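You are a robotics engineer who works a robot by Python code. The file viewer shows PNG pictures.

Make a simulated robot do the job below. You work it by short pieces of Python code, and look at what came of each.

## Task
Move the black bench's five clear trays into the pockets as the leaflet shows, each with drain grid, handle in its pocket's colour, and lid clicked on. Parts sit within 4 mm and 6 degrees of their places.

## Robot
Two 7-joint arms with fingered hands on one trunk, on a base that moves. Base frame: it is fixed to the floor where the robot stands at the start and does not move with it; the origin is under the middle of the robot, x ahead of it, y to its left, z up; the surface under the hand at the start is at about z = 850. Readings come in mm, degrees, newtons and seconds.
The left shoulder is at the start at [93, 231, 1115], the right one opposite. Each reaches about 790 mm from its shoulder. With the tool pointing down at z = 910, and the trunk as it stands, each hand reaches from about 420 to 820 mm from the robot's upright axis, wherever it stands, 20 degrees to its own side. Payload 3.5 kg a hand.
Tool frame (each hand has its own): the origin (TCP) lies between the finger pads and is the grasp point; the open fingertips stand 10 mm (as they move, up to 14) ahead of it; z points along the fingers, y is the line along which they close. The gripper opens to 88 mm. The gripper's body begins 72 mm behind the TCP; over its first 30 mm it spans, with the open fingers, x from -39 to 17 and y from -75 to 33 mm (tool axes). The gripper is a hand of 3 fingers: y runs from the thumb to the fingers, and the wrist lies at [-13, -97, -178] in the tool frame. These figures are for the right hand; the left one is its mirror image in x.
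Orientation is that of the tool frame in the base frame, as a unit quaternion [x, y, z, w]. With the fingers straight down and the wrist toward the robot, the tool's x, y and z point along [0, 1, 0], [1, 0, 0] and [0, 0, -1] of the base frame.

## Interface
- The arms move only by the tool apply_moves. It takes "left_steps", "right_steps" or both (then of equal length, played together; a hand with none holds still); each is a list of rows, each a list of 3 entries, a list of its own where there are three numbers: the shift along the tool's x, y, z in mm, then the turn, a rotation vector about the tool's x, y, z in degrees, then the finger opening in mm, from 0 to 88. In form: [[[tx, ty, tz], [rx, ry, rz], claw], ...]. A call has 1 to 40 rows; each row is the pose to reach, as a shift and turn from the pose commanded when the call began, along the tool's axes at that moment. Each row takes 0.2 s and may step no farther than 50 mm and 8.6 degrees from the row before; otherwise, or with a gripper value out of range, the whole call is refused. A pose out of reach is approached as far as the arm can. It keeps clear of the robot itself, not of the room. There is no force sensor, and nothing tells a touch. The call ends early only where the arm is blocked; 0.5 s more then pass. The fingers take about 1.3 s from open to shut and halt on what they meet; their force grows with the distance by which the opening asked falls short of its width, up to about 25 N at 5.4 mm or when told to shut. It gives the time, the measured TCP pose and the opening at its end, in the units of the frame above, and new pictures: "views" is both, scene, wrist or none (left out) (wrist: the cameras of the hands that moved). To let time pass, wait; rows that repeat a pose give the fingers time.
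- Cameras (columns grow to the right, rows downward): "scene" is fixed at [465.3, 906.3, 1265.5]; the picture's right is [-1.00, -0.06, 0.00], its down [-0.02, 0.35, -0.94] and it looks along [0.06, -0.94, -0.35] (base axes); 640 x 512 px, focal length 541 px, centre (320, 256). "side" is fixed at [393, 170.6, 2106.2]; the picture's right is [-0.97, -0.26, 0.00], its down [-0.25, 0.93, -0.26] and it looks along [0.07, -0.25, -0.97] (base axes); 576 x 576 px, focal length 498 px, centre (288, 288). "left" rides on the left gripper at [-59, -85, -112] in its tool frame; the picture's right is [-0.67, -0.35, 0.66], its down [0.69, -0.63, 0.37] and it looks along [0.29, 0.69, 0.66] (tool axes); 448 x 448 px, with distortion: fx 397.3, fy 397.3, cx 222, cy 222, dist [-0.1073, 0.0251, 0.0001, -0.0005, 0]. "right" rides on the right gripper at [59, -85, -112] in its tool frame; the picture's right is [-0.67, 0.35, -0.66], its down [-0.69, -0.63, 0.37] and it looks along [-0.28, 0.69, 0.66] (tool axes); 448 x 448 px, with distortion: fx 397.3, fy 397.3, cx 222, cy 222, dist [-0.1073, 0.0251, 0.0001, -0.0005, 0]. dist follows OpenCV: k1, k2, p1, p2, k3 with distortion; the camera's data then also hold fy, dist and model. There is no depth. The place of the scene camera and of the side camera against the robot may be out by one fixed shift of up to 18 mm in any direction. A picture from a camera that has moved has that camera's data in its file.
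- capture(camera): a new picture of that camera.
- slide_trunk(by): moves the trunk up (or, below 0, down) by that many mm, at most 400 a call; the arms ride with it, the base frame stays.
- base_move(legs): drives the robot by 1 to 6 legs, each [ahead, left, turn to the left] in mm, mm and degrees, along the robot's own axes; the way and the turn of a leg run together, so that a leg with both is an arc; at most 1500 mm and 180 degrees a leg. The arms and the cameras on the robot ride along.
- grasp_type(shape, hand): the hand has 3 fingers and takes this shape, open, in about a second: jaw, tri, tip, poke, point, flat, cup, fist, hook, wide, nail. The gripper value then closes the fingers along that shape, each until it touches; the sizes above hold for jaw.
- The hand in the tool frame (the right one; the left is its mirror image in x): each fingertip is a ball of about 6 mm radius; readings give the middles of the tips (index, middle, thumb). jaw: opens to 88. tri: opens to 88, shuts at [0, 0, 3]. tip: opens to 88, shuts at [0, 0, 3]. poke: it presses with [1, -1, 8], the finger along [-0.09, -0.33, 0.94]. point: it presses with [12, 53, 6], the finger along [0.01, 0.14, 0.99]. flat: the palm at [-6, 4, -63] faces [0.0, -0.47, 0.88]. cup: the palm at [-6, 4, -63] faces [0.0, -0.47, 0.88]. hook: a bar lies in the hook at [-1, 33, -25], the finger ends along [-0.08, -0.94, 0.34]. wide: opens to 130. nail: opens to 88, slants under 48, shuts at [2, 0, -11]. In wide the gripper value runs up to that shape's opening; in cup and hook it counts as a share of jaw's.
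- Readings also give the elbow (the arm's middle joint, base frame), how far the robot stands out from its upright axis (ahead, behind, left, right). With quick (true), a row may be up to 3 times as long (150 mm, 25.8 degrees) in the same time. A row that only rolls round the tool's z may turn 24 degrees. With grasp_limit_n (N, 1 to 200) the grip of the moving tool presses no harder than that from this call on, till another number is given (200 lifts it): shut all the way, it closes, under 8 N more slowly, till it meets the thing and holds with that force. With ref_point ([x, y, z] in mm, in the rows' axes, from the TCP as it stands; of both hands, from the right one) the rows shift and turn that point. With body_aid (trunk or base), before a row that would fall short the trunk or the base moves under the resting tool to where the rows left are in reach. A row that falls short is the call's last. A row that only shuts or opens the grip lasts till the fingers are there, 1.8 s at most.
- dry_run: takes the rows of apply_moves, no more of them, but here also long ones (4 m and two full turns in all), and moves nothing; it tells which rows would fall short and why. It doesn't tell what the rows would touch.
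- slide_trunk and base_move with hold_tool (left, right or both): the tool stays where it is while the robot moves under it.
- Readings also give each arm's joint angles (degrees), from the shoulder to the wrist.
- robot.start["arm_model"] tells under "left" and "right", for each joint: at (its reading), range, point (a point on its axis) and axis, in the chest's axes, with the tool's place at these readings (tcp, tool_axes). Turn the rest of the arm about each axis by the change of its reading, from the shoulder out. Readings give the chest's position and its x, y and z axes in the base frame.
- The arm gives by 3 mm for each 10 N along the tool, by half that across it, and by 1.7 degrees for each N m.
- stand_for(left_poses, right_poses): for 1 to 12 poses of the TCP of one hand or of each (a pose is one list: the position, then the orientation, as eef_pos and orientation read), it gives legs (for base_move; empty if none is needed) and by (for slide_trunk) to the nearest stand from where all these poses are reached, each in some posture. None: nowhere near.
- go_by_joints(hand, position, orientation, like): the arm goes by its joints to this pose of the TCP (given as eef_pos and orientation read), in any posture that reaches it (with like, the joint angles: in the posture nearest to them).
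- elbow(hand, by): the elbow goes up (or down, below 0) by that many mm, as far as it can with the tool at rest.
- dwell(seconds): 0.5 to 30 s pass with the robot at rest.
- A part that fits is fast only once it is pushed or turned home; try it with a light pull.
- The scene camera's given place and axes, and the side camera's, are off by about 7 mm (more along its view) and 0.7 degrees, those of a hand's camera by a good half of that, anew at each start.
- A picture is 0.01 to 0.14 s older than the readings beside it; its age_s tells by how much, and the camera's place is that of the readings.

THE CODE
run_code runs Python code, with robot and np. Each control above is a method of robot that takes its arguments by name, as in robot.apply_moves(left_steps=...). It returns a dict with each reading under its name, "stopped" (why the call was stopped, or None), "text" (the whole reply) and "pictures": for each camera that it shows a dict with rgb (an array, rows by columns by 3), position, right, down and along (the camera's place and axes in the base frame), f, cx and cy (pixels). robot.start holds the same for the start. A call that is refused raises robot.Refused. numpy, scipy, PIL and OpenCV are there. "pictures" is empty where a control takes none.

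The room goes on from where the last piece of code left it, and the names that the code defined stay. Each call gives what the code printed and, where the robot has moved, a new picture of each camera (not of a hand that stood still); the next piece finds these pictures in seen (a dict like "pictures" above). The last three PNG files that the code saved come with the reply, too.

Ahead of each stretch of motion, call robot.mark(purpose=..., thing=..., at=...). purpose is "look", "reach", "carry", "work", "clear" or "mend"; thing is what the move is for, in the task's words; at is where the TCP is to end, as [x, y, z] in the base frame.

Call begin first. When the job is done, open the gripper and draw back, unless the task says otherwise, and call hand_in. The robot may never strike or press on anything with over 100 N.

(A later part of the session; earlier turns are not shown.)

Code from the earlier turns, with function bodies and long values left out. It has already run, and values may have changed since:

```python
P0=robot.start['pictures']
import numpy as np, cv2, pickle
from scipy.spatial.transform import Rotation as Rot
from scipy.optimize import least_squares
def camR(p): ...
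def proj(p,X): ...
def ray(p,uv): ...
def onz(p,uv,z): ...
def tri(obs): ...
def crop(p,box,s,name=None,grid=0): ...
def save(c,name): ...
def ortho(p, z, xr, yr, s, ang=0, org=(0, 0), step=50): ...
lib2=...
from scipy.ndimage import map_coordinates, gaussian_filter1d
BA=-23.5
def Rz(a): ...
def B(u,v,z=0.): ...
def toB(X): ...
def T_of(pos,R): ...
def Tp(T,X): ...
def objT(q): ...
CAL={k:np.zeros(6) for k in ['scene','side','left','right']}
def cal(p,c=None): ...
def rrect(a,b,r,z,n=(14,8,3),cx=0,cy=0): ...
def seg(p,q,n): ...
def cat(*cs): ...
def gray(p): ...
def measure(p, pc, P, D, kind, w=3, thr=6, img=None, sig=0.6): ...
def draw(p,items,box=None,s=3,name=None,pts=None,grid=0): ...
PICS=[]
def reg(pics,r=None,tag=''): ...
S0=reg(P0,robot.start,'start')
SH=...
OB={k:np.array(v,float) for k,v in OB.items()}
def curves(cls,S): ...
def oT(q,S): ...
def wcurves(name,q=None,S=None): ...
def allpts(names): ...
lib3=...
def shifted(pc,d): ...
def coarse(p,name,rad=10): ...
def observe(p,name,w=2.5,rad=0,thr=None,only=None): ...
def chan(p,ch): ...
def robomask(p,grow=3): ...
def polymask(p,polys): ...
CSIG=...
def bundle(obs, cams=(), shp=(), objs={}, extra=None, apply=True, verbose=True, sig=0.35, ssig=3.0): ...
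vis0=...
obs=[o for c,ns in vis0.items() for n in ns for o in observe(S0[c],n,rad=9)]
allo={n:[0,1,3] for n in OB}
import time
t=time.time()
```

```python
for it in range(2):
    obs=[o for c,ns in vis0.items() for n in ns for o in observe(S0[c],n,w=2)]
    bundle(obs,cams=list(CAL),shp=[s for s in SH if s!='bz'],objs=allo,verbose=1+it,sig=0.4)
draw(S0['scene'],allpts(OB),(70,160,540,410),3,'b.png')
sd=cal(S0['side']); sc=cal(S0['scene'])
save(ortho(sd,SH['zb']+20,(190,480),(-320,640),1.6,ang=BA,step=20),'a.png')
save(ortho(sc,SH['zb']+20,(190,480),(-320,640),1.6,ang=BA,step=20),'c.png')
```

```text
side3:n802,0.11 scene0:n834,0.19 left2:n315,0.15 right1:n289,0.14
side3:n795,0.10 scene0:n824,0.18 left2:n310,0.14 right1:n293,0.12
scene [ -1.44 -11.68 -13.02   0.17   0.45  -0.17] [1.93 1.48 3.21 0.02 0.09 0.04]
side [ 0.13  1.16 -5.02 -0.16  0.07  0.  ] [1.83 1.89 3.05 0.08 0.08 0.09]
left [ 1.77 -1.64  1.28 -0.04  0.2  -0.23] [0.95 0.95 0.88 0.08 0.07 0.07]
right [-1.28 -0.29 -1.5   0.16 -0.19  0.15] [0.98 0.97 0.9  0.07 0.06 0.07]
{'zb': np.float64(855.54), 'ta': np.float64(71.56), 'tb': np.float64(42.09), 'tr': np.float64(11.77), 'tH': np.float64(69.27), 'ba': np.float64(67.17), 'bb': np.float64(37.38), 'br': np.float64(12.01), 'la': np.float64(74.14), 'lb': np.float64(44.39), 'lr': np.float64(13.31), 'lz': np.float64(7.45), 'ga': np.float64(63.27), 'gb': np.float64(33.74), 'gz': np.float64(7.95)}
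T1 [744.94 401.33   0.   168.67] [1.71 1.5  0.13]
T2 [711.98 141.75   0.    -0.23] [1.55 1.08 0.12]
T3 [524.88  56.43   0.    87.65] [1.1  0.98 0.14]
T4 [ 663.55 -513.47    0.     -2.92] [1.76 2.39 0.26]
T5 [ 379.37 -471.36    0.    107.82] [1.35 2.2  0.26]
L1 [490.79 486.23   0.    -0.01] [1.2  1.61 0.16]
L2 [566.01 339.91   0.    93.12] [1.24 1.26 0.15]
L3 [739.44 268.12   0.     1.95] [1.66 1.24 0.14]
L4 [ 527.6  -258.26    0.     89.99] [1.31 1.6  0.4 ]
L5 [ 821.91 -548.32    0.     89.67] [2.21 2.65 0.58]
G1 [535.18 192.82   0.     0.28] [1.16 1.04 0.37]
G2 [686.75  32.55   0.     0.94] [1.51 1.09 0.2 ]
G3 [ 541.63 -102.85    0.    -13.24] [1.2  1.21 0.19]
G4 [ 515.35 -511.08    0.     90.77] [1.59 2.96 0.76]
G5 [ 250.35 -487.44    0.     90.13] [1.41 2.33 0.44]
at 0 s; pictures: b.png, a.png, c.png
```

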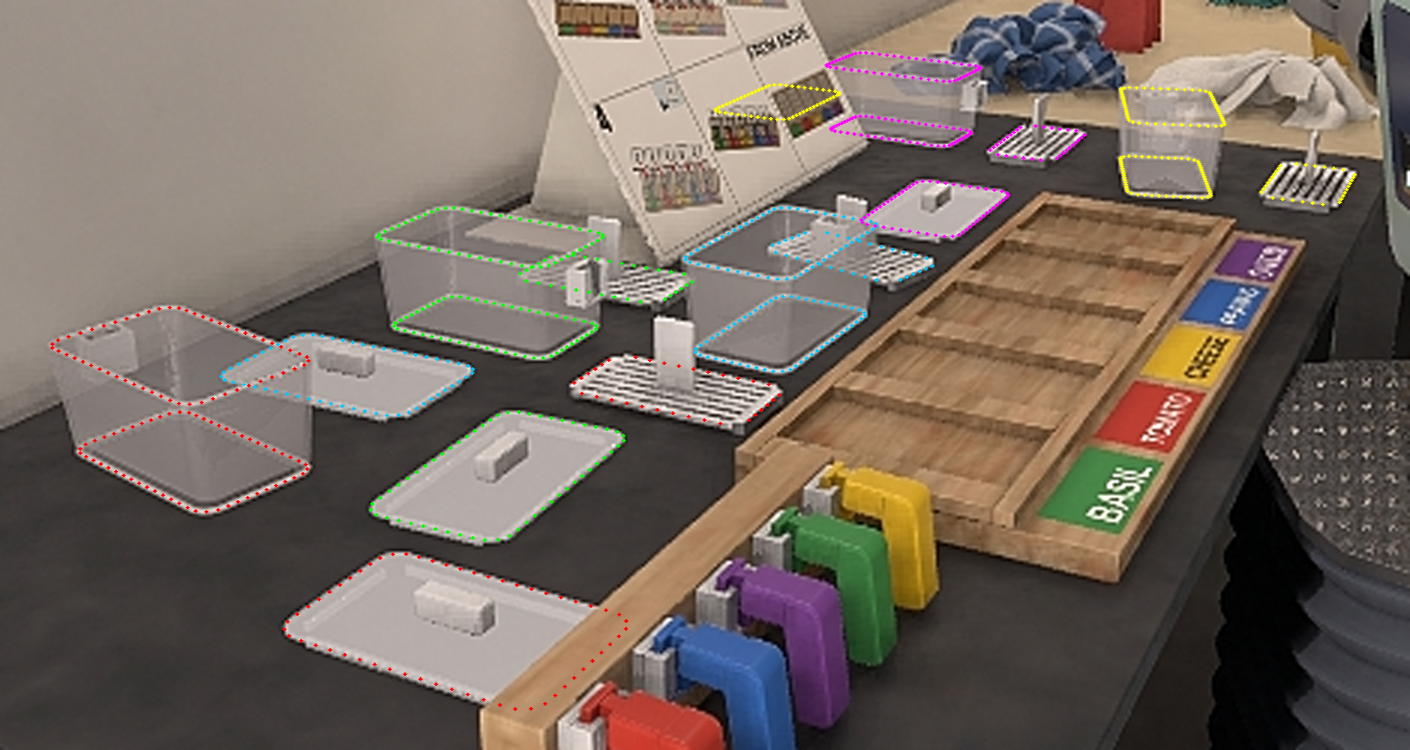

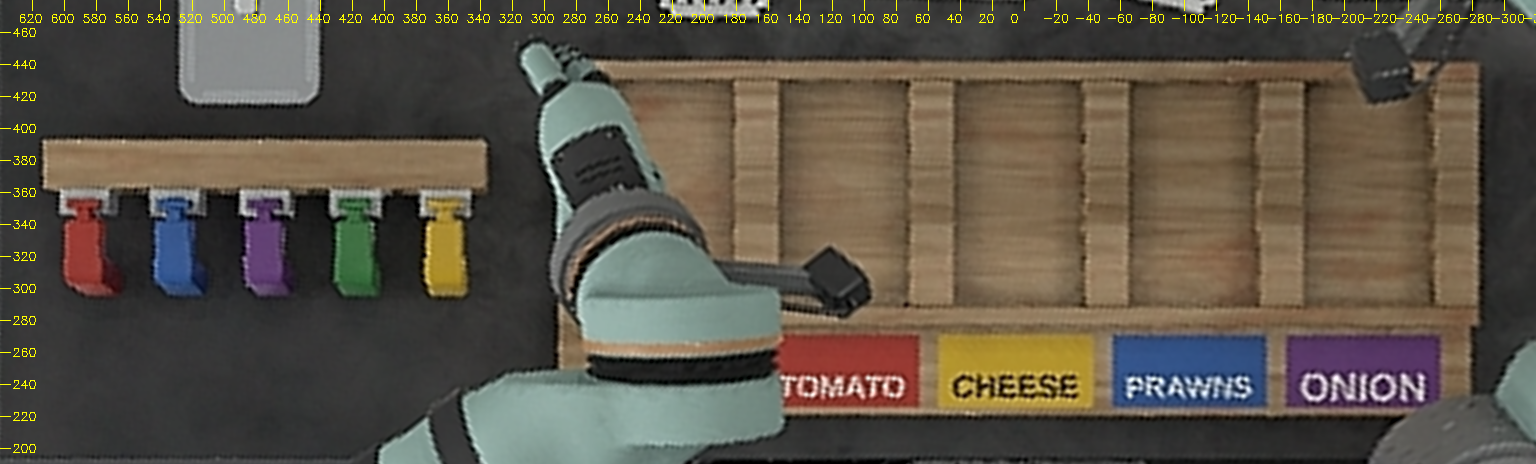

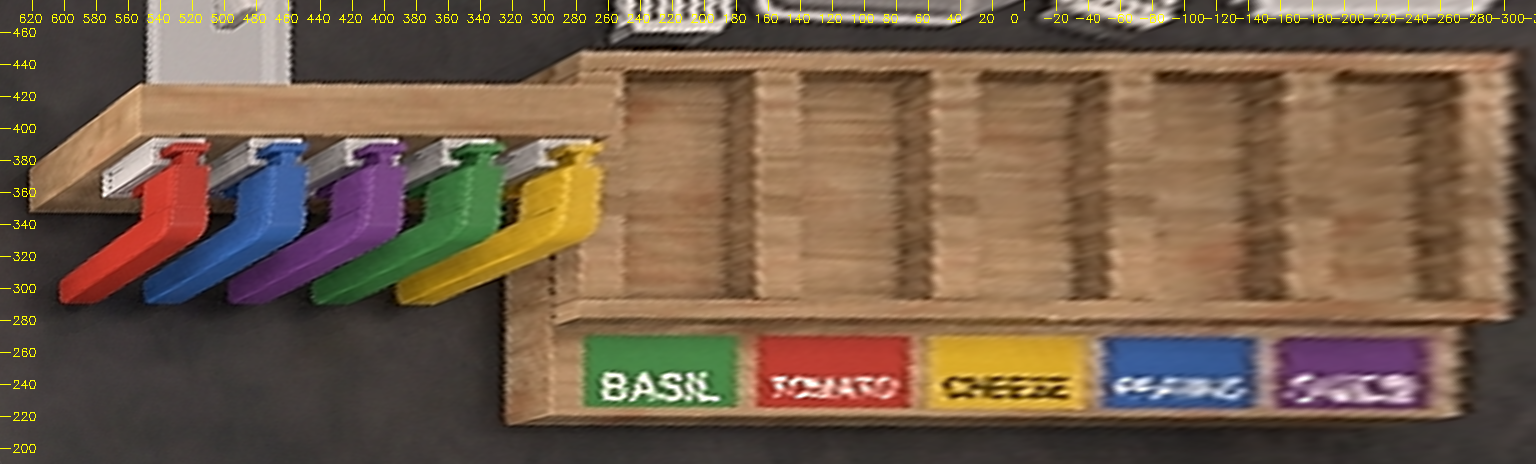

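```python
lib4 = r'''
AM=robot.start['arm_model']
def rod(ax,a):
    K=np.array([[0,-ax[2],ax[1]],[ax[2],0,-ax[0]],[-ax[1],ax[0],0]]); return np.eye(3)+np.sin(a)*K+(1-np.cos(a))*K@K
_A={h:dict(at=np.array(m['at']),ax=[np.array(a)/np.linalg.norm(a) for a in m['axis']],pt=np.array(m['point']),rng=np.array(m['range']),tcp=np.array(m['tcp']),R=Rot.from_matrix(np.array(m['tool_axes']).T).as_matrix()) for h,m in AM.items()}
def fk(h,q):
    m=_A[h]; R=np.eye(3); t=np.zeros(3); axs=[];pts=[]
    for i in range(7):
        axs.append(R@m['ax'][i]); pts.append(R@m['pt'][i]+t)
        Ri=rod(m['ax'][i],np.radians(q[i]-m['at'][i])); t=t+R@(m['pt'][i]-Ri@m['pt'][i]); R=R@Ri
    return R@m['tcp']+t,R@m['R'],np.array(axs),np.array(pts)
def ik(h,pos,R,q0,it=60,mar=3,null=0.0):
    q=np.array(q0,float); lo=_A[h]['rng'][:,0]+mar; hi=_A[h]['rng'][:,1]-mar
    for k in range(it):
        p,Rc,ax,pt=fk(h,q)
        e=np.r_[(pos-p)/200,Rot.from_matrix(R@Rc.T).as_rotvec()]
        if np.linalg.norm(e)<1e-3 and (not null or k>8): break
        J=np.vstack([np.cross(ax,p-pt).T/200,ax.T]); W=np.ones(7)
        for _ in range(3):
            Jw=J*W; Ji=Jw.T@np.linalg.inv(Jw@Jw.T+1e-3*np.eye(6)); dq=Ji@e
            if null:
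                g=-((q-(lo+hi)/2)/((hi-lo)/2))**5*null; dq=dq+(np.eye(7)-Ji@Jw)@(g*W)
            bad=((q<=lo)&(dq<0))|((q>=hi)&(dq>0))
            if not (bad&(W>0)).any(): break
            W[bad]=0
        dq*=min(1,0.3/(abs(dq).max()+1e-9)); q=np.clip(q+np.degrees(dq),lo,hi)
    p,Rc,ax,pt=fk(h,q)
    return q,np.linalg.norm(pos-p),np.degrees(np.linalg.norm(Rot.from_matrix(R@Rc.T).as_rotvec())),pt
def toolR(psi,tx=0,ty=0,bench=True):
    # psi: heading of tool y ; ty: turn about tool y ; tx: turn about tool x
    R=Rz(psi+(BA if bench else 0))@np.array([[0,1,0],[1,0,0],[0,0,-1.]]).T
    return R@Rot.from_rotvec([0,ty,0],degrees=True).as_matrix()@Rot.from_rotvec([tx,0,0],degrees=True).as_matrix()
def chestT(r): return T_of(r['chest position'],Rot.from_matrix(np.array(r['chest axes']).T).as_matrix())
'''
open('lib4.py','w').write(lib4); exec(lib4)
C0=chestT(robot.start)
for h in ['left','right']:
    p,R,ax,pt=fk(h,robot.start[h+'_joint angles']); print(h,Tp(C0,p),np.round(Tp(C0,pt)))
def reachmap(h,psi,z,dz=0,ty=0,xs=range(250,851,50),ys=range(400,-651,-50)):
    C=C0.copy(); C[2,3]+=dz; Ci=np.linalg.inv(C); R=Ci[:3,:3]@toolR(psi,0,ty,False)
    q0=np.array(AM[h]['at'])
    print(h,'psi',psi,'z',z,'dz',dz,'ty',ty); print('    ',' '.join('%4d'%y for y in ys))
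    for x in list(xs)[::-1]:
        row=[]
        for y in ys:
            q,e,a,pt=ik(h,Tp(Ci,[x,y,z]),R,q0,it=40,null=0.1)
            mg=np.minimum(q-_A[h]['rng'][:,0],_A[h]['rng'][:,1]-q)
            row.append('%4d'%mg.min() if e<2 and a<1 else '   .')
        print('%4d'%x,' '.join(row))
t=time.time()
reachmap('right',90,905); print(time.time()-t)
reachmap('right',0,905)
reachmap('right',-90,905)
```

```text
left [ 442.29642481  116.93397887 1176.25384884] [[  71.  173. 1089.]
 [  93.  231. 1116.]
 [ 146.  288. 1160.]
 [ 284.  400. 1278.]
 [ 318.  318. 1315.]
 [ 345.  130. 1354.]
 [ 378.  130. 1310.]]
right [ 434.10888478 -244.96376515 1189.58159468] [[  71. -173. 1089.]
 [  95. -232. 1110.]
 [ 128. -311. 1140.]
 [ 222. -480. 1227.]
 [ 271. -420. 1283.]
 [ 337. -258. 1367.]
 [ 370. -258. 1323.]]
right psi 90 z 905 dz 0 ty 0
      400  350  300  250  200  150  100   50    0  -50 -100 -150 -200 -250 -300 -350 -400 -450 -500 -550 -600 -650
 850    .    .    .    .    .    .    .    .    .    .    .    .    .    .    .    .    .    .    .    .    .    .
 800    .    .    .    .    .    .    .    .    .    .    .    .    .    .    .    .    .    .    .    .    .    .
 750    .    .    .    .    .    .    .    .    .    .    .    .    .    .    .    .    .    .    .    .    .    .
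 700    .    .    .    .    .    .    .    .    .    .    .    .    .    .    .    .    .    .    .    .    .    .
 650    .    .    .    .    .    .    .    .    8    7    7    8   10   12   10    .    .    .    .    .    .    .
 600    .    .    .    .    .    .    .    5    .    4    5    5    6    6    8    9   14    .    .    .    .    .
 550    .    .    .    .    .    .    .    .    3    3    4    3    3    3    3    4    5    9    .    .    .    .
 500    .    .    .    .    .    .    .    .    .    4    3    .    .    .    .    .    3    .    .    .    .    .
 450    .    .    .    .    .    .    .    .    .    3    3    .    .    .    .    3    3    3    3    .    .    .
 400    .    .    .    .    .    .    .    .    .    3    .    .    .    .    3    3    6    7   10    9    .    .
 350    .    .    .    .    3    3    3    3    3    3    .    .    .    3    3    3    7    9   13    5    6    .
 300    .    .    3    3    4    5    5    3    4    .    .    .    .    3    3    4    5    7    6   11    3    3
 250    .    3    5    8    7    6    4    3    .    .    .    .    .    .    .    .    .    5    3    3   10    8
7.400129318237305
right psi 0 z 905 dz 0 ty 0
      400  350  300  250  200  150  100   50    0  -50 -100 -150 -200 -250 -300 -350 -400 -450 -500 -550 -600 -650
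 850    .    .    .    .    .    .    .    .    .    .    .    .    .    .    .    .    .    .    .    .    .    .
 800    .    .    .    .    .    .    .    .    .    .    .    .    .    .    .    .    .    .    .    .    .    .
 750    .    .    .    .    .    .    .    .    .   11   13   11    7    3    .    .    .    .    .    .    .    .
 700    .    .    .    .    .    .    .   24   23   23   24   24   20   14    8    3    .    .    .    .    .    .
 650    .    .    .    .    .   14   20   19   18   18   19   21   23   23   17   10    3    .    .    .    .    .
 600    .    .    .    .   10   17   16   15   15   14   15   16   19   23   24   17    9    3    .    .    .    .
 550    .    .    .    3   16   15   13   12   11   11   11   12   15   19   26   24   16    6    .    .    .    .
 500    .    .    .   11   14   13   12   10    9    8    7    8   11   16   18   22   23   12    .    .    .    .
 450    .    .    .   13   13   12   10    9    7    6    5    4    5    5    7   11   17   17    3    .    .    .
 400    .    .    3   14   13   11   10    9    7    5    .    .    .    .    3    3    8   16    .    .    .    .
 350    .    .    3   12   12   11   10    8    4    .    .    .    .    .    .    .    .    8    .    .    .    .
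 300    .    .    .    9   13   12    9    7    3    .    .    .    .    .    .    .    .    3    .    .    .   11
 250    .    .    .    6   13   10    8    8    .    .    .    .    .    .    .    .    .    .    .    .    4   10
right psi -90 z 905 dz 0 ty 0
      400  350  300  250  200  150  100   50    0  -50 -100 -150 -200 -250 -300 -350 -400 -450 -500 -550 -600 -650
 850    .    .    .    .    .    .    .    .    .    .    .    .    .    .    .    .    .    .    .    .    .    .
 800    .    .    .    .    .    .    .    .    .    .    .    .    .    .    .    .    .    .    .    .    .    .
 750    .    .    .    .    .    .    .    .    .    .    .    .    .    .    .    .    .    .    .    .    .    .
 700    .    .    .    .    .    .    .    .    .    .    .    .    .    .    .    .    .    .    .    .    .    .
 650    .    .    .    .    .    .    .    .    .    .   14   16   16   15   14   14   13   13   13   15    .    .
 600    .    .    .    .    .    .    .    .    .   18   18   17   17   16   15   13   12   11   12   13   16   20
 550    .    .    .    .    .    .    .   17   19   18   18   17   17   16   15   14   13   11   11   13   16   20
 500    .    .    .    .    .    .   12   17   18   19   18   17   16   15   14   13   13    9   10   13   17   22
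 450    .    .    .    .    .    3   13   14   17   16   17   18   14   13   11    8    7    8   11   15   20   25
 400    .    .    .    .    .   10   12   14   15   15   18   18   16   13   11    8    7   10   14   18   22   27
 350    .    .    .    .    .   12   13   14   15   15   16   14    8    4    .    .    3    7   13   20   24   27
 300    .    .    .    .    .   11   14   15   14   16   13    5    .    .    .    .    .    3    6   12   16   18
 250    .    .    .    .    .    9   14   14   15   15    7    .    .    .    .    .    .    .    .    5    8    9
at 0 s; pictures: none, as the robot has not moved
```

```python
for dz in (120,220):
    for psi in (90,0,-90):
        reachmap('right',psi,905,dz,xs=range(250,801,50))
```

```text
.    .    .    .    .
 350    .    .    .    3    4    4    4    5    5    5    6    3    .    3    3    3    3    6    3    .    .    .
 300    .    .    3    5    6    7    7    7    4    4    5    .    3    3    3    4    7   10   12    .    .    .
 250    .    .    8   10   12   10    5    7    4    .    .    .    4    4    5    7    9   14    9    3    .    3
right psi 0 z 905 dz 120 ty 0
      400  350  300  250  200  150  100   50    0  -50 -100 -150 -200 -250 -300 -350 -400 -450 -500 -550 -600 -650
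 800    .    .    .    .    .    .    .    .    .    .    .    .    .    .    .    .    .    .    .    .    .    .
 750    .    .    .    .    .    .    .    .    .    .   11   12    8    3    .    .    .    .    .    .    .    .
 700    .    .    .    .    .    .    .    .   19   18   18   20   23   21   14    4    .    .    .    .    .    .
 650    .    .    .    .    .    .   17   15   13   11   11   12   15   19   25   18    7    .    .    .    .    .
 600    .    .    .    .    .   15   14   12   10    9    6    5    7   12   18   26   19    7    .    .    .    .
 550    .    .    .    .   12   10    9    7    6    4    3    3    3    5   11   19   29   19    3    .    .    .
 500    .    .    .    .   12    9    7    6    5    4    3    3    .    .    5   12   21   32   14    .    .    .
 450    .    .    .    5   10    9    7    6    5    4    3    .    .    .    .    4   11   21   31    .    .    .
 400    .    .    .    6   10    9    7    7    5    3    .    .    .    .    .    3    3    3   18    .    .    3
 350    .    .    .    4   10    9    6    6    5    3    .    .    .    .    .    .    .    3    3   29   21   13
 300    .    .    .    .    8    8    6    6    4    3    .    .    .    .    .    .    .    3    3   20   27   31
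 250    .    .    .    .    5    7    6    6    5    .    .    .    .    .    .    .    .    3    3   15   24   28
right psi -90 z 905 dz 120 ty 0
      400  350  300  250  200  150  100   50    0  -50 -100 -150 -200 -250 -300 -350 -400 -450 -500 -550 -600 -650
 800    .    .    .    .    .    .    .    .    .    .    .    .    .    .    .    .    .    .    .    .    .    .
 750    .    .    .    .    .    .    .    .    .    .    .    .    .    .    .    .    .    .    .    .    .    .
 700    .    .    .    .    .    .    .    .    .    .    .    .    .    .    .    .    .    .    .    .    .    .
 650    .    .    .    .    .    .    .    .    .    .    .   15   17   15   16   16   15   15   17    .    .    .
 600    .    .    .    .    .    .    .    .    .   18   16   14   14   14   14   14   15   16   11   14   20    .
 550    .    .    .    .    .    .    .    .   19   17   15   15   15   15   15   15    8    8   10   13   18   24
 500    .    .    .    .    .    .    .   17   15   12   11   11   10   10    9    9    9    9    9   13   18   24
 450    .    .    .    .    .    .   11   14   14   11   11   11   10   10    9    7    8    9    8   13   18   25
 400    .    .    .    .    .    .   15   16   16   13   13    9    8    7    7    7    4    4    8   13   18   25
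 350    .    .    .    .    .    3   15   18   17   16   14   10    7    6    4    3    4    3    3    9   17   23
 300    .    .    .    .    .    3   14   20   20   18   16   13    7    3    .    .    3    9   16   13   17   22
 250    .    .    .    .    .    3   11   20   21   19   15    7    3    .    .    .    .    3    7    9   12   17
right psi 90 z 905 dz 220 ty 0
      400  350  300  250  200  150  100   50    0  -50 -100 -150 -200 -250 -300 -350 -400 -450 -500 -550 -600 -650
 800    .    .    .    .    .    .    .    .    .    .    .    .    .    .    .    .    .    .    .    .    .    .
 750    .    .    .    .    .    .    .    .    .    .    .    .    .    .    .    .    .    .    .    .    .    .
 700    .    .    .    .    .    .    .    .    .    .    .    .    .    .    .    .    .    .    .    .    .    .
 650    .    .    .    .    .    .    .    .    .    .    .    .    .    .    .    .    .    .    .    .    .    .
 600    .    .    .    .    .    .    .    .    5    4    5    5    6    9    .    .    .    .    .    .    .    .
 550    .    .    .    .    .    .    3    4    4    4    4    3    4    6    8   11   16    .    .    .    .    .
 500    .    .    .    .    .    .    3    3    3    3    3    3    4    6    7    8    8   13    .    .    .    .
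 450    .    .    .    .    .    3    3    6    5    3    3    3    4    3    5    5    .    .    .    .    .    .
 400    .    .    .    .    .    3    5    6    8    8    9    5    4    4    3    4    .    .    .    .    .    .
 350    .    .    .    3    4    7    6    4    7    4    6    6    8    3    .    .    .    .    .    .    .    .
 300    .    .    3    5    9    9    7    5    5    4    4    3    .    .    .    .    .    .    .    .    .    .
 250    .    .    6   12   11    5    3    3    3    3    3    .    .    .    .    .    .    .    .    .    .   15
right psi 0 z 905 dz 220 ty 0
      400  350  300  250  200  150  100   50    0  -50 -100 -150 -200 -250 -300 -350 -400 -450 -500 -550 -600 -650
 800    .    .    .    .    .    .    .    .    .    .    .    .    .    .    .    .    .    .    .    .    .    .
 750    .    .    .    .    .    .    .    .    .    .    .    .    .    .    .    .    .    .    .    .    .    .
 700    .    .    .    .    .    .    .    .    .   18   21   20   23   20   10    3    .    .    .    .    .    .
 650    .    .    .    .    .    .    .   22   15   13    8    8   10   14   22   20    6    .    .    .    .    .
 600    .    .    .    .    .    .   12    8    7    6    4    4    3    5   10   19   25    8    .    .    .    .
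 550    .    .    .    .    .   13    8    6    5    4    3    .    .    .    3    9   19   29    3    .    .    .
 500    .    .    .    .    5   10    7    6    5    3    .    .    .    .    .    3    7   17   36    .    .    .
 450    .    .    .    .    8    9    6    6    4    3    .    .    .    .    .    .    3    3    6   29   17   18
 400    .    .    .    .    8    8    6    6    4    .    .    .    .    .    .    .    3    5    6    5   40   34
 350    .    .    .    .    5    8    6    6    5    .    .    .    .    .    .    .    3    3    4    9   14   40
 300    .    .    .    .    3    7    6    5    5    3    .    .    .    .    .    .    3    3    5    3   11   32
 250    .    .    .    .    .    3    6    5    5    .    .    .    .    .    .    .    3    .    .    3   15   30
right psi -90 z 905 dz 220 ty 0
      400  350  300  250  200  150  100   50    0  -50 -100 -150 -200 -250 -300 -350 -400 -450 -500 -550 -600 -650
 800    .    .    .    .    .    .    .    .    .    .    .    .    .    .    .    .    .    .    .    .    .    .
 750    .    .    .    .    .    .    .    .    .    .    .    .    .    .    .    .    .    .    .    .    .    .
 700    .    .    .    .    .    .    .    .    .    .    .    .    .    .    .    .    .    .    .    .    .    .
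 650    .    .    .    .    .    .    .    .    .    .    .    .    .    .    .    .    .    .    .    .    .    .
 600    .    .    .    .    .    .    .    .    .    .    .   19   19   18   19   11   10   12   14   15    .    .
 550    .    .    .    .    .    .    .    .    .   14   12   12   11    9   10   11   11   11   12   13   20    .
 500    .    .    .    .    .    .    .    .   14   14   12    9   10   10   11   11   11   11   13   18   17   26
 450    .    .    .    .    .    .    .   14   13   11   11    9    8    8    8   10   10   13    5   10   16   24
 400    .    .    .    .    .    .    4   13   12    9    8    8    8    8    9    7    7    8    7    8   10   19
 350    .    .    .    .    .    .    7   11   10   10    8    8    7    5    6    5    5    4    .    3    3   14
 300    .    .    .    .    .    .    8   11   11    8    9    7    5    4    5    4    3    .    .    .    3    9
 250    .    .    .    .    .    .    6   12   11   11    8    4    4    4    4    3    .    .    .    .    .    6
at 0 s; pictures: none, as the robot has not moved
```

```python
def sols(h,pos,R,dz=0,n=40,seed=0):
    C=C0.copy(); C[2,3]+=dz; Ci=np.linalg.inv(C); rng=np.random.default_rng(seed); out=[]
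    lo,hi=_A[h]['rng'].T
    for i in range(n):
        q0=lo+(hi-lo)*rng.uniform(.15,.85,7); q0[0]=rng.uniform(20,140); q0[1]=rng.uniform(10,100); q0[2]=rng.uniform(-110,20); q0[3]=rng.uniform(50,120)
        q,e,a,pt=ik(h,Tp(Ci,pos),Ci[:3,:3]@R,q0,it=50,null=0.3)
        if e<1.5 and a<1: out.append((np.minimum(q-lo,hi-q).min(),q,Tp(C,pt[3])))
    out.sort(key=lambda t:-t[0]); return out
def show(h,pos,psi,dz=0,ty=0):
    s=sols(h,np.array(pos,float),toolR(psi,0,ty,False),dz,n=24)
    print(h,pos,'psi',psi,'dz',dz,'ty',ty,len(s))
    for sg in (1,-1):
        for m,q,el in [t for t in s if t[1][5]*sg>0][:1]: print('    m%3d'%m,np.round(q),np.round(el))
for dz in (0,150):
  for pos,psi in [([500,-110,925],90),([500,0,925],90),([500,-220,925],90),([500,110,925],90),([500,-110,925],-90),([500,0,925],-90),([500,-220,925],-90),([650,-100,905],0),([650,-250,905],0)]:
    show('right',pos,psi,dz)
```

```text
right [500, -110, 925] psi 90 dz 0 ty 0 23
    m 43 [  73.   57.  -48.  100. -102.   85.  119.] [ 328. -420. 1049.]
    m 40 [  59.   36.  -18.   99.  123. -120.    6.] [ 325. -359.  948.]
right [500, 0, 925] psi 90 dz 0 ty 0 19
    m 43 [ 115.   48. -103.   95.  -56.   43.  125.] [ 368. -325. 1201.]
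    m 50 [  70.   30.  -35.   94.  113. -103.    6.] [ 362. -308.  980.]
right [500, -220, 925] psi 90 dz 0 ty 0 20
    m 46 [  54.   57.  -20.   97. -117.  111.   96.] [ 282. -448.  993.]
    m 29 [  52.   51.  -13.   97.  135. -120.   -6.] [ 285. -431.  969.]
right [500, 110, 925] psi 90 dz 0 ty 0 20
    m 38 [ 117.   30. -101.   81.  -57.   43.  133.] [ 386. -230. 1191.]
    m 49 [ 93.  26. -64.  80. 115. -73.  -1.] [ 395. -248. 1074.]
right [500, -110, 925] psi -90 dz 0 ty 0 10
    m 40 [ 121.   35. -107.   92. -120.  123.  -60.] [ 377. -252. 1218.]
    m 17 [ 118.   36. -102.   92.  146. -129. -150.] [ 381. -261. 1202.]
right [500, 0, 925] psi -90 dz 0 ty 0 10
    m 37 [ 125.   15. -108.   71. -112.  125.  -64.] [ 368. -144. 1205.]
    m  9 [ 119.   16.  -99.   71.  155. -135. -147.] [ 379. -157. 1183.]
right [500, -220, 925] psi -90 dz 0 ty 0 10
    m 35 [ 118.   54. -108.  104. -128.  122.  -65.] [ 352. -349. 1218.]
    m 18 [ 112.   55.  -99.  104.  138. -132. -154.] [ 355. -362. 1192.]
right [650, -100, 905] psi 0 dz 0 ty 0 18
    m 33 [ 107.   46.  -96.   84. -131.   66. -125.] [ 378. -326. 1162.]
    m 60 [ 79.  38. -51.  84.  73. -96.  85.] [ 373. -331. 1032.]
right [650, -250, 905] psi 0 dz 0 ty 0 19
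    m 34 [ 101.   66.  -95.   89. -124.   56. -138.] [ 326. -421. 1160.]
    m 55 [ 72.  59. -49.  88.  79. -83.  68.] [ 321. -429. 1050.]
right [500, -110, 925] psi 90 dz 150 ty 0 22
    m 51 [  59.   49.  -52.   93. -108.   73.  112.] [ 307. -407. 1119.]
    m 52 [  45.   30.  -23.   92.  103. -104.  -19.] [ 274. -351. 1032.]
right [500, 0, 925] psi 90 dz 150 ty 0 22
    m 47 [  67.   35.  -58.   87. -115.   70.  125.] [ 346. -331. 1112.]
    m 52 [ 78.  40. -76.  87. 111. -54. -22.] [ 367. -336. 1169.]
right [500, -220, 925] psi 90 dz 150 ty 0 23
    m 53 [  50.   60.  -43.   91. -101.   79.   95.] [ 264. -458. 1131.]
    m 49 [  39.   41.  -14.   90.  114. -109.  -28.] [ 245. -406. 1046.]
right [500, 110, 925] psi 90 dz 150 ty 0 19
    m 41 [ 102.   21. -105.   72.  -59.   32.  129.] [ 396. -209. 1243.]
    m 45 [ 89.  22. -85.  72. 114. -47. -19.] [ 389. -233. 1185.]
right [500, -110, 925] psi -90 dz 150 ty 0 10
    m 37 [ 104.   26. -109.   84. -126.  111.  -49.] [ 397. -235. 1262.]
    m 22 [  96.   28.  -99.   84.  125. -124. -150.] [ 396. -254. 1229.]
right [500, 0, 925] psi -90 dz 150 ty 0 10
    m 29 [ 105.    6. -107.   61. -124.  118.  -56.] [ 380. -134. 1236.]
    m 22 [  98.    8.  -95.   61.  131. -130. -149.] [ 381. -149. 1207.]
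right [500, -220, 925] psi -90 dz 150 ty 0 19
    m 33 [ 103.   44. -113.   96. -130.  105.  -49.] [ 383. -324. 1279.]
    m 15 [  92.   47.  -99.   96.  115. -120. -157.] [ 374. -350. 1239.]
right [650, -100, 905] psi 0 dz 150 ty 0 22
    m 24 [ 104.   32. -122.   73. -130.   41.  -97.] [ 395. -266. 1268.]
    m 60 [ 83.  37. -85.  74.  62. -63.  91.] [ 377. -317. 1183.]
right [650, -250, 905] psi 0 dz 150 ty 0 19
    m 29 [  97.   53. -118.   79. -132.   32. -108.] [ 362. -375. 1266.]
    m 65 [ 63.  52. -58.  79.  61. -62.  66.] [ 314. -412. 1140.]
at 0 s; pictures: none, as the robot has not moved
```

```python
crop(S0['side'],(320,240,576,500),4,'a.png',grid=10)
crop(S0['scene'],(400,130,640,512),3,'b.png',grid=20)
from scipy.spatial.transform import Rotation as Rot
def pose7(pos,R): return [float(v) for v in pos]+[float(v) for v in Rot.from_matrix(R).as_quat()]
print(robot.stand_for(left_poses=[pose7(B(745,401,915),toolR(79))])['text'])
print(robot.stand_for(left_poses=[pose7(B(712,142,915),toolR(-90))])['text'])
print(robot.stand_for(right_poses=[pose7(B(822,-548,870),toolR(0))])['text'])
```

```text
legs: [[75.0, 0.0, 0.0], [0.0, 0.0, -60.0]]
by: 0.0
legs: [[75.0, 0.0, 0.0], [0.0, 0.0, -60.0]]
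by: 0.0
legs: [[-75.0, -375.0, 0.0]]
by: 0.0
at 0 s; pictures: scene, side, a.png, b.png
```

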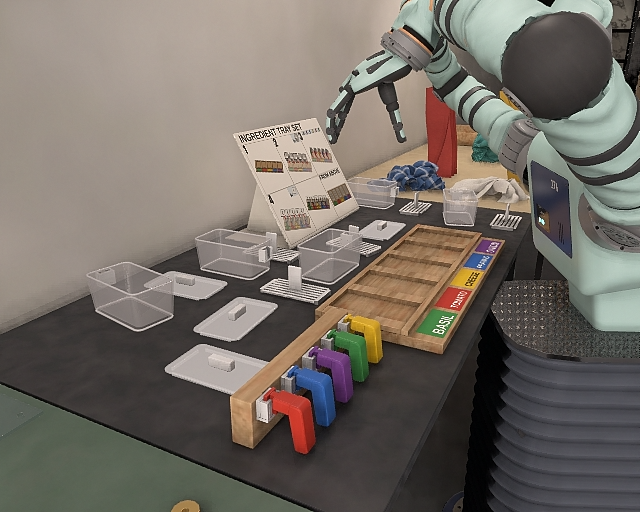

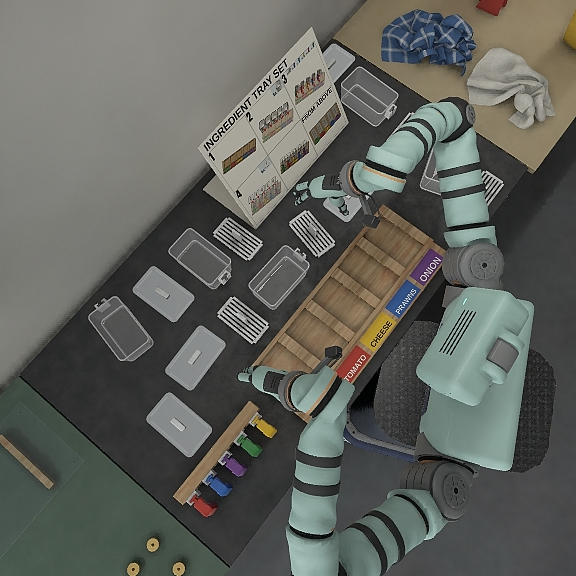

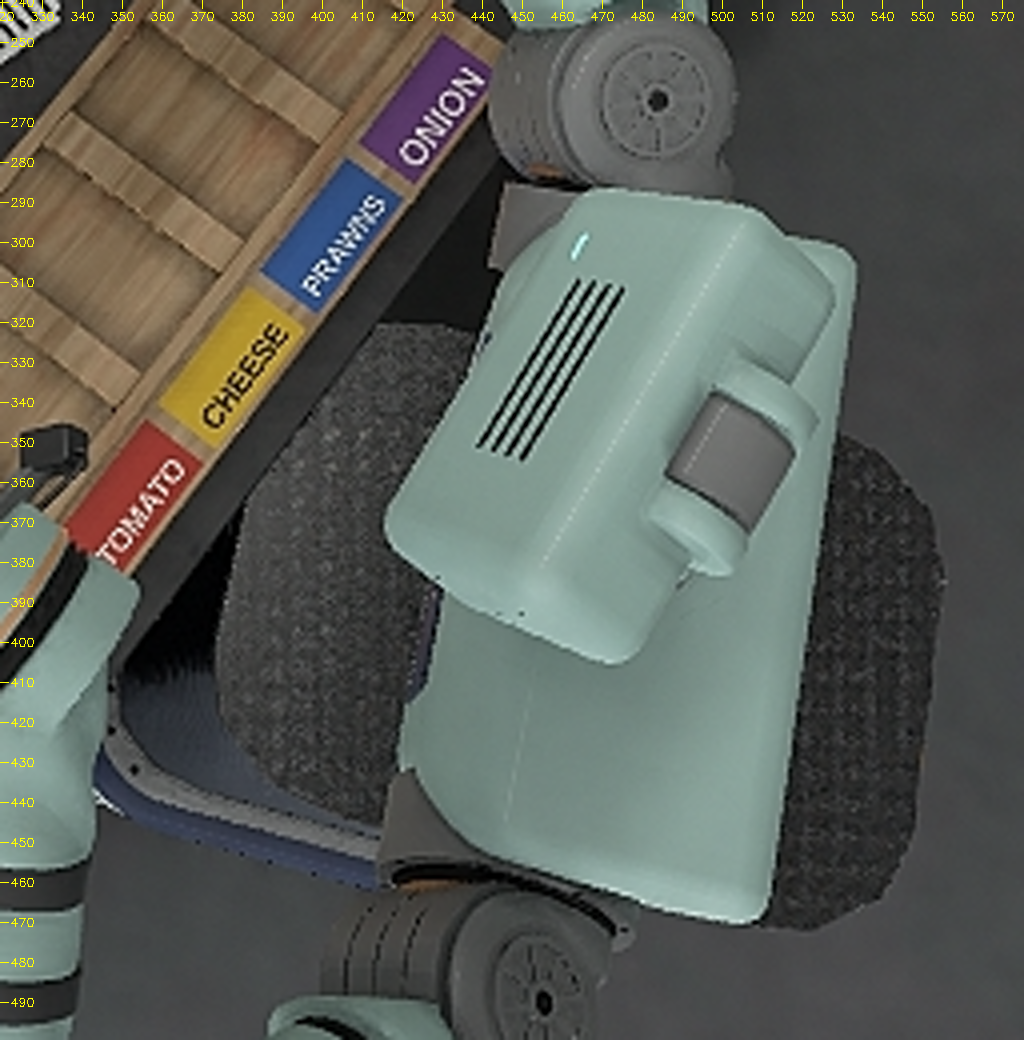

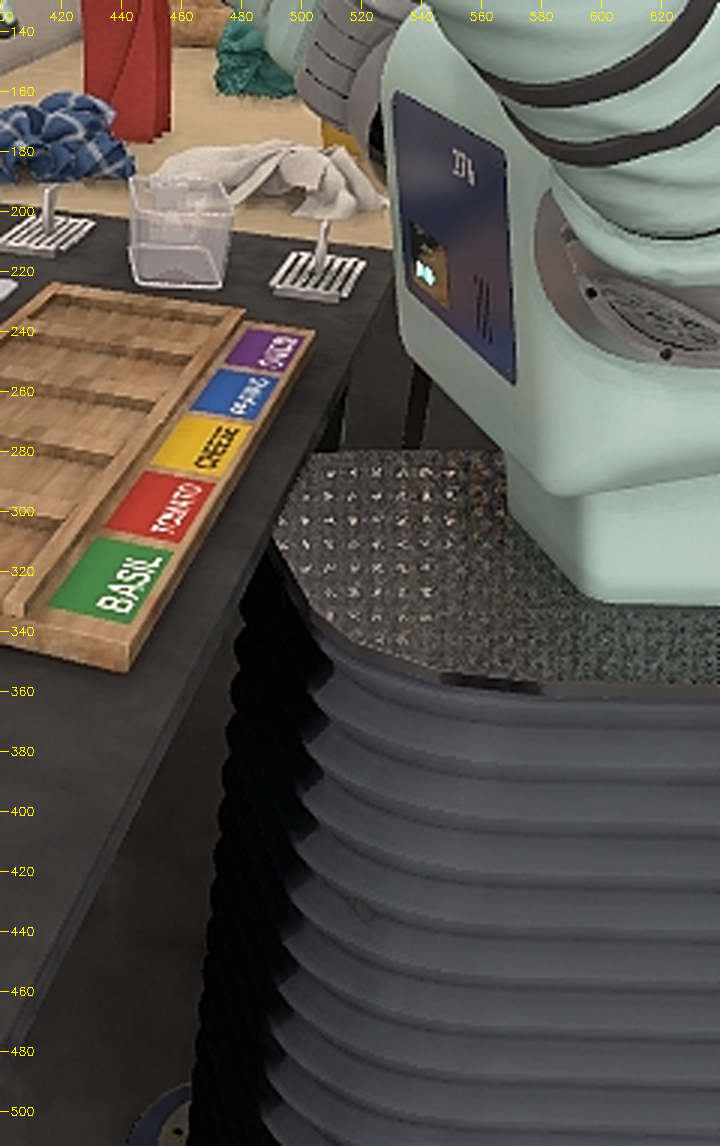

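```python
sd=cal(S0['side']); sc=cal(S0['scene'])
ps=[(413,320),(430,320),(379,368),(374,400),(378,418),(392,436),(415,445),(520,472),(540,464),(549,445),(555,385),(549,361),(530,348)]
pc_=[(503,280),(560,280),(490,310),(505,336),(520,347),(548,356),(600,359),(638,358)]
for z in (760,790,820):
    print(z); print(np.round(onz(sd,ps,z)[:,:2]).tolist()); print(np.round(onz(sc,pc_,z)[:,:2]).tolist())
print(np.round(onz(sd,[(346,410),(344,430),(352,445),(412,461)],250)))
# bench front edge top and bottom in the scene picture
for uv in [(440,420),(462,370),(445,422),(467,372)]: print(uv,np.round(toB(onz(sc,uv,SH['zb']))))
crop(S0['scene'],(360,330,520,512),5,'a.png',grid=10)
```

```text
760
[[127.0, -175.0], [81.0, -187.0], [189.0, -22.0], [184.0, 64.0], [164.0, 106.0], [119.0, 141.0], [57.0, 148.0], [-216.0, 143.0], [-263.0, 110.0], [-279.0, 57.0], [-275.0, -100.0], [-251.0, -160.0], [-196.0, -182.0]]
[[77.0, -365.0], [-67.0, -375.0], [150.0, -187.0], [149.0, -68.0], [131.0, -25.0], [89.0, 6.0], [-4.0, 10.0], [-77.0, 2.0]]
790
[[133.0, -167.0], [88.0, -179.0], [194.0, -17.0], [189.0, 66.0], [169.0, 108.0], [125.0, 142.0], [64.0, 148.0], [-202.0, 143.0], [-248.0, 111.0], [-264.0, 60.0], [-260.0, -94.0], [-237.0, -152.0], [-183.0, -174.0]]
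[[99.0, -291.0], [-36.0, -301.0], [169.0, -124.0], [167.0, -11.0], [151.0, 29.0], [110.0, 58.0], [23.0, 62.0], [-46.0, 54.0]]
820
[[139.0, -159.0], [95.0, -171.0], [198.0, -13.0], [193.0, 69.0], [174.0, 109.0], [131.0, 143.0], [71.0, 149.0], [-189.0, 144.0], [-234.0, 113.0], [-249.0, 62.0], [-245.0, -88.0], [-222.0, -145.0], [-170.0, -166.0]]
[[121.0, -218.0], [-6.0, -227.0], [187.0, -60.0], [185.0, 45.0], [170.0, 83.0], [132.0, 110.0], [50.0, 114.0], [-14.0, 107.0]]
[[196.  84. 250.]
 [187. 154. 250.]
 [147. 197. 250.]
 [-71. 194. 250.]]
(440, 420) [182. 450. 856.]
(462, 370) [184. 321. 856.]
(445, 422) [175. 451. 856.]
(467, 372) [176. 323. 856.]
at 0 s; pictures: a.png
```

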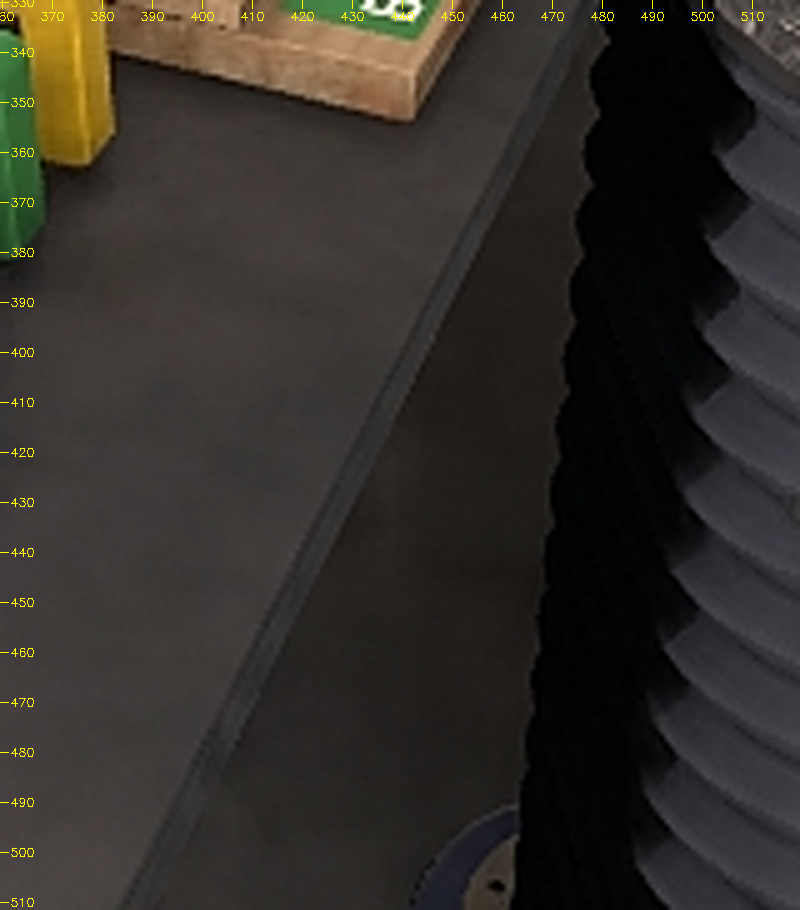

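```python
lib5 = r'''
def brod(ax,a):
    K=np.array([[0,-ax[2],ax[1]],[ax[2],0,-ax[0]],[-ax[1],ax[0],0]]); return np.eye(3)+np.sin(a)[:,None,None]*K+(1-np.cos(a))[:,None,None]*(K@K)
def bfk(h,Q):
    m=_A[h]; N=len(Q); R=np.tile(np.eye(3),(N,1,1)); t=np.zeros((N,3)); axs=[];pts=[]
    for i in range(7):
        axs.append(R@m['ax'][i]); pts.append(R@m['pt'][i]+t)
        Ri=brod(m['ax'][i],np.radians(Q[:,i]-m['at'][i])); t=t+np.einsum('nij,nj->ni',R,m['pt'][i]-Ri@m['pt'][i]); R=R@Ri
    return R@m['tcp']+t,R@m['R'],np.stack(axs,1),np.stack(pts,1)
def bik(h,Ts,Q0,it=40,null=0.3,mar=2):
    Q=np.array(Q0,float); lo=_A[h]['rng'][:,0]+mar; hi=_A[h]['rng'][:,1]-mar
    for k in range(it+1):
        p,Rc,ax,pt=bfk(h,Q)
        e=np.concatenate([(Ts[:,:3,3]-p)/200,Rot.from_matrix(Ts[:,:3,:3]@Rc.transpose(0,2,1)).as_rotvec()],1)
        if k==it: break
        J=np.concatenate([np.cross(ax,p[:,None]-pt)/200,ax],2).transpose(0,2,1); W=np.ones_like(Q)
        for _ in range(2):
            Jw=J*W[:,None,:]; Ji=Jw.transpose(0,2,1)@np.linalg.inv(Jw@Jw.transpose(0,2,1)+2e-3*np.eye(6))
            g=(np.exp(-(Q-lo)/20)-np.exp(-(hi-Q)/20))*W*(null if k<it-6 else 0)
            dq=np.einsum('nij,nj->ni',Ji,e-np.einsum('nij,nj->ni',Jw,g))+g
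            W[((Q<=lo)&(dq<0))|((Q>=hi)&(dq>0))]=0
        dq*=np.minimum(1,0.3/(abs(dq).max(1)+1e-9))[:,None]; Q=np.clip(Q+np.degrees(dq),lo,hi)
    ok=(np.linalg.norm(e[:,:3],axis=1)*200<1.5)&(np.linalg.norm(e[:,3:],axis=1)<0.015)
    mg=np.minimum(Q-lo,hi-Q).min(1)+mar
    return Q,np.where(ok,mg,-1),pt
def standT(u,v,hd,dz=0):
    C=np.eye(4); C[:3,:3]=Rot.from_euler('y',12,degrees=True).as_matrix(); C[:3,3]=[34.7,0,1095.5+dz]
    return T_of(B(u,v,0),Rz(BA+hd))@C
def TT(u,v,z,psi,ty=0,tx=0): return T_of(B(u,v,z),toolR(psi,tx,ty))
SEED={'A':[[70,35,-35,94,113,-103,6],[110,40,-90,85,100,-100,110],[80,45,-50,85,70,-90,80]],
      'B':[[111,60,-80,100,-125,110,-130],[115,40,-100,90,-120,120,-60]]}
def evalst(h,stands,poses,br='A'):
    Ts=np.array([np.linalg.inv(standT(*s))@T for s in stands for T in poses]); best=None
    for sd_ in SEED[br]:
        Q,m,pt=bik(h,Ts,np.tile(sd_,(len(Ts),1)))
        m=np.where(np.sign(Q[:,5])==np.sign(sd_[5]),m,-1)
        if best is None: best=[Q,m]
        else:
            b=m>best[1]; best[0][b]=Q[b]; best[1][b]=m[b]
    return best[0].reshape(len(stands),len(poses),7),best[1].reshape(len(stands),len(poses))
'''
open('lib5.py','w').write(lib5); exec(lib5)
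import itertools
t=time.time()
stands=[(-35,v,hd,dz) for v in (0,100,200,300,400) for hd in (-45,-30,-15,0,15) for dz in (0,120)]
poses=[TT(745,401,910,78.7),TT(745,401,910,-101.3),TT(712,142,910,-90),TT(525,56,910,-2.4),TT(360,220,925,-90),TT(360,110,925,-90),TT(360,0,925,-90)]
Q,m=evalst('left',stands,poses)
for s,q,mm in zip(stands,Q,m): print(s,np.round(mm),np.round(q[0]) if mm[0]>0 else '')
print(time.time()-t)
```

```text
(-35, 0, -45, 0) [42. -1. 31.  4.  8. -1. -1.] [ 35. 105. -58.  50. 110. -84. 115.]
(-35, 0, -45, 120) [39. -1. 45.  9. 13.  2. -1.] [ 44.  92. -82.  41. 111. -67. 114.]
(-35, 0, -30, 0) [39. -1. 40. 11.  8. -1. -1.] [ 77.  82. -78.  41.  99. -96. 118.]
(-35, 0, -30, 120) [24. -1. 27. 18. 13.  5.  4.] [ 65.  69. -76.  26.  94. -80. 113.]
(-35, 0, -15, 0) [-1. -1. -1. 23. 13.  7. 10.] 
(-35, 0, -15, 120) [-1. -1. -1. 30. 18. 12. 16.] 
(-35, 0, 0, 0) [-1. -1. -1. 40. 22. 19. 25.] 
(-35, 0, 0, 120) [-1. -1. -1. 46. 26. 24. 30.] 
(-35, 0, 15, 0) [-1. -1. -1. 47. 30. 34. 41.] 
(-35, 0, 15, 120) [-1. -1. -1. 41. 40. 39. 45.] 
(-35, 100, -45, 0) [38. -1. 38.  8. -1. -1. -1.] [ 72. 104. -88.  65. 109. -95. 134.]
(-35, 100, -45, 120) [37. -1. 50. 15.  2. -1.  2.] [ 56.  93. -86.  58. 104. -79. 135.]
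(-35, 100, -30, 0) [35. -1. 44. 20.  2. -1.  7.] [  84.   79.  -83.   52.  103. -107.  137.]
(-35, 100, -30, 120) [39. -1. 33. 27.  5.  4. 13.] [  58.   64.  -43.   42.   74. -104.  133.]
(-35, 100, -15, 0) [-1. -1. -1. 35.  7.  9. 21.] 
(-35, 100, -15, 120) [-1. -1. -1. 42. 12. 15. 26.] 
(-35, 100, 0, 0) [-1. -1. -1. 52. 18. 24. 37.] 
(-35, 100, 0, 120) [-1. -1. -1. 46. 24. 29. 42.] 
(-35, 100, 15, 0) [-1. -1. -1. 30. 33. 40. 37.] 
(-35, 100, 15, 120) [-1. -1. -1. 24. 38. 45. 33.] 
(-35, 200, -45, 0) [21. -1. 46. 20. -1. -1.  8.] [  82.   97.  -91.   69.  111. -108.  151.]
(-35, 200, -45, 120) [23. -1. 52. 27. -1. -1. 14.] [ 66.  87. -88.  62. 105. -91. 149.]
(-35, 200, -30, 0) [23. -1. 36. 33. -1.  6. 22.] [  92.   69.  -91.   52.  110. -113.  149.]
(-35, 200, -30, 120) [28. -1. 15. 42.  4. 12. 27.] [  65.   55.  -44.   42.   75. -114.  144.]
(-35, 200, -15, 0) [-1. -1. -1. 46.  9. 20. 38.] 
(-35, 200, -15, 120) [-1. -1. -1. 48. 14. 25. 43.] 
(-35, 200, 0, 0) [-1. -1. -1. 33. 23. 35. 38.] 
(-35, 200, 0, 120) [-1. -1. -1. 26. 28. 40. 34.] 
(-35, 200, 15, 0) [-1. -1. -1.  8. 39. 38. 19.] 
(-35, 200, 15, 120) [-1. -1. -1. -1. 44. 35. 14.] 
(-35, 300, -45, 0) [11. 21. 50. 27. -1.  7. 26.] [  96.   85. -103.   66.  119. -113.  161.]
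(-35, 300, -45, 120) [14. -1. 40. 33. -1. 12. 31.] [ 77.  76. -95.  58. 110. -99. 158.]
(-35, 300, -30, 0) [17. -1. -1. 37.  5. 20. 43.] [  97.   55.  -95.   41.  116. -118.  155.]
(-35, 300, -30, 120) [24. -1. -1. 45. 10. 26. 48.] [  82.   43.  -80.   26.   97. -106.  147.]
(-35, 300, -15, 0) [-1. -1. -1. 36. 18. 36. 40.] 
(-35, 300, -15, 120) [-1. -1. -1. 29. 24. 41. 35.] 
(-35, 300, 0, 0) [-1. -1. -1.  2. 34. 40. 19.] 
(-35, 300, 0, 120) [-1. -1. -1. -1. 39. 36. 13.] 
(-35, 300, 15, 0) [-1. -1. -1. -1. 40. 21. -1.] 
(-35, 300, 15, 120) [-1. -1. -1. -1. 37. 16. -1.] 
(-35, 400, -45, 0) [ 8. 30. 17. 34.  5. 24. 49.] [ 101.   68. -110.   53.  128. -116.  164.]
(-35, 400, -45, 120) [11. -1. -1. 45. 11. 29. 54.] [  82.   60.  -96.   44.  115. -106.  161.]
(-35, 400, -30, 0) [-1. -1. -1. 38. 19. 40. 42.] 
(-35, 400, -30, 120) [-1. -1. -1. 30. 24. 45. 38.] 
(-35, 400, -15, 0) [-1. -1. -1. -1. 34. 42. 17.] 
(-35, 400, -15, 120) [-1. -1. -1. -1. 39. 37.  9.] 
(-35, 400, 0, 0) [-1. -1. -1. -1. 42. 21. -1.] 
(-35, 400, 0, 120) [-1. -1. -1. -1. 38. 15. -1.] 
(-35, 400, 15, 0) [-1. -1. -1. -1. 23. -1. -1.] 
(-35, 400, 15, 120) [-1. -1. -1. -1. 18. -1. -1.] 
0.6772119998931885
at 0 s; pictures: none, as the robot has not moved
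```

```python
def scan(jobs,us=(-35,-70,-110),vs=range(-400,401,50),hds=range(-50,51,10),dzs=(0,100,200),top=6):
    stands=list(itertools.product(us,vs,hds,dzs)); ms=[]
    for h,poses in jobs.items(): ms.append(evalst(h,stands,poses)[1])
    m=np.concatenate(ms,1); o=np.argsort(-m.min(1))
    for dz in dzs:
        for i in [i for i in o if stands[i][3]==dz][:top//2]: print('  ',stands[i],np.round(m[i]))
    return stands,m
t=time.time()
PL=lambda v,psi=-90,z=925:TT(360,v,z,psi)
print('left trays'); _=scan({'left':[TT(745,401,910,78.7),TT(712,142,910,-90),TT(525,56,910,-2.4),PL(220),PL(110),PL(0)]},vs=range(-150,401,50),hds=range(-60,11,10))
print('T1 only'); _=scan({'left':[TT(745,401,910,78.7),PL(220)]},vs=range(-150,501,50),hds=range(-60,11,10))
print('T2,T3'); _=scan({'left':[TT(712,142,910,-90),TT(525,56,910,-2.4),PL(110),PL(0)]},vs=range(-300,301,50),hds=range(-60,11,10))
print('right trays'); _=scan({'right':[TT(664,-513,910,87),TT(379,-471,910,17.8),PL(-110,90),PL(-220,-90)]},vs=range(-500,101,50),hds=range(-10,61,10))
print(time.time()-t)
```

```text
left trays
   (-35, 50, -20, 0) [25.  9. 23.  7.  4. 10.]
   (-110, 200, -60, 0) [33. 24. 24.  3.  3. 11.]
   (-35, 350, -40, 0) [10. 24. 33.  2. 20. 43.]
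   (-35, 400, -50, 100) [ 8. 25. 36.  5. 23. 47.]
   (-70, 400, -60, 100) [17. 11. 39.  5. 19. 40.]
   (-70, 150, -40, 100) [37. 25. 29.  4.  5. 15.]
   (-35, 400, -60, 200) [13. 23. 49. 11. 25. 46.]
   (-70, 250, -60, 200) [35. 24. 37. 10. 13. 23.]
   (-70, 200, -60, 200) [35. 28. 31. 11. 10. 18.]
T1 only
   (-70, 450, -50, 0) [18. 14.]
   (-35, -50, -30, 0) [23. 13.]
   (-35, 450, -40, 0) [13. 18.]
   (-35, -50, -40, 100) [22. 18.]
   (-35, -50, -50, 100) [21. 17.]
   (-35, 0, -60, 100) [24. 14.]
   (-35, 50, -60, 200) [32. 19.]
   (-35, 50, -50, 200) [35. 17.]
   (-35, 500, -60, 200) [16. 23.]
T2,T3
   (-35, 250, -30, 0) [22. 34. 12. 32.]
   (-35, 300, -40, 0) [41. 30. 11. 32.]
   (-70, 250, -40, 0) [20. 36. 10. 27.]
   (-35, 300, -40, 100) [32. 35. 15. 35.]
   (-70, 300, -50, 100) [26. 39. 12. 30.]
   (-35, 200, -30, 100) [24. 39. 10. 26.]
   (-35, 300, -50, 200) [31. 48. 18. 35.]
   (-35, 200, -40, 200) [26. 41. 14. 27.]
   (-70, 250, -60, 200) [24. 37. 13. 23.]
right trays
   (-110, 100, 20, 0) [-1. 51. 25. 12.]
   (-110, 100, 30, 0) [-1. 42. 22.  4.]
   (-110, 100, 40, 0) [-1. 34. 18. -1.]
   (-70, -450, 20, 100) [23.  5. 36. 11.]
   (-35, -400, 10, 100) [23.  3. 31.  9.]
   (-70, -500, 30, 100) [47.  3. 41.  9.]
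   (-70, -450, 30, 200) [26. 11. 45. 26.]
   (-35, -250, 50, 200) [31. 10. 12. 18.]
   (-110, -500, 50, 200) [28. 10. 64. 26.]
29.89452600479126
at 0 s; pictures: none, as the robot has not moved
```

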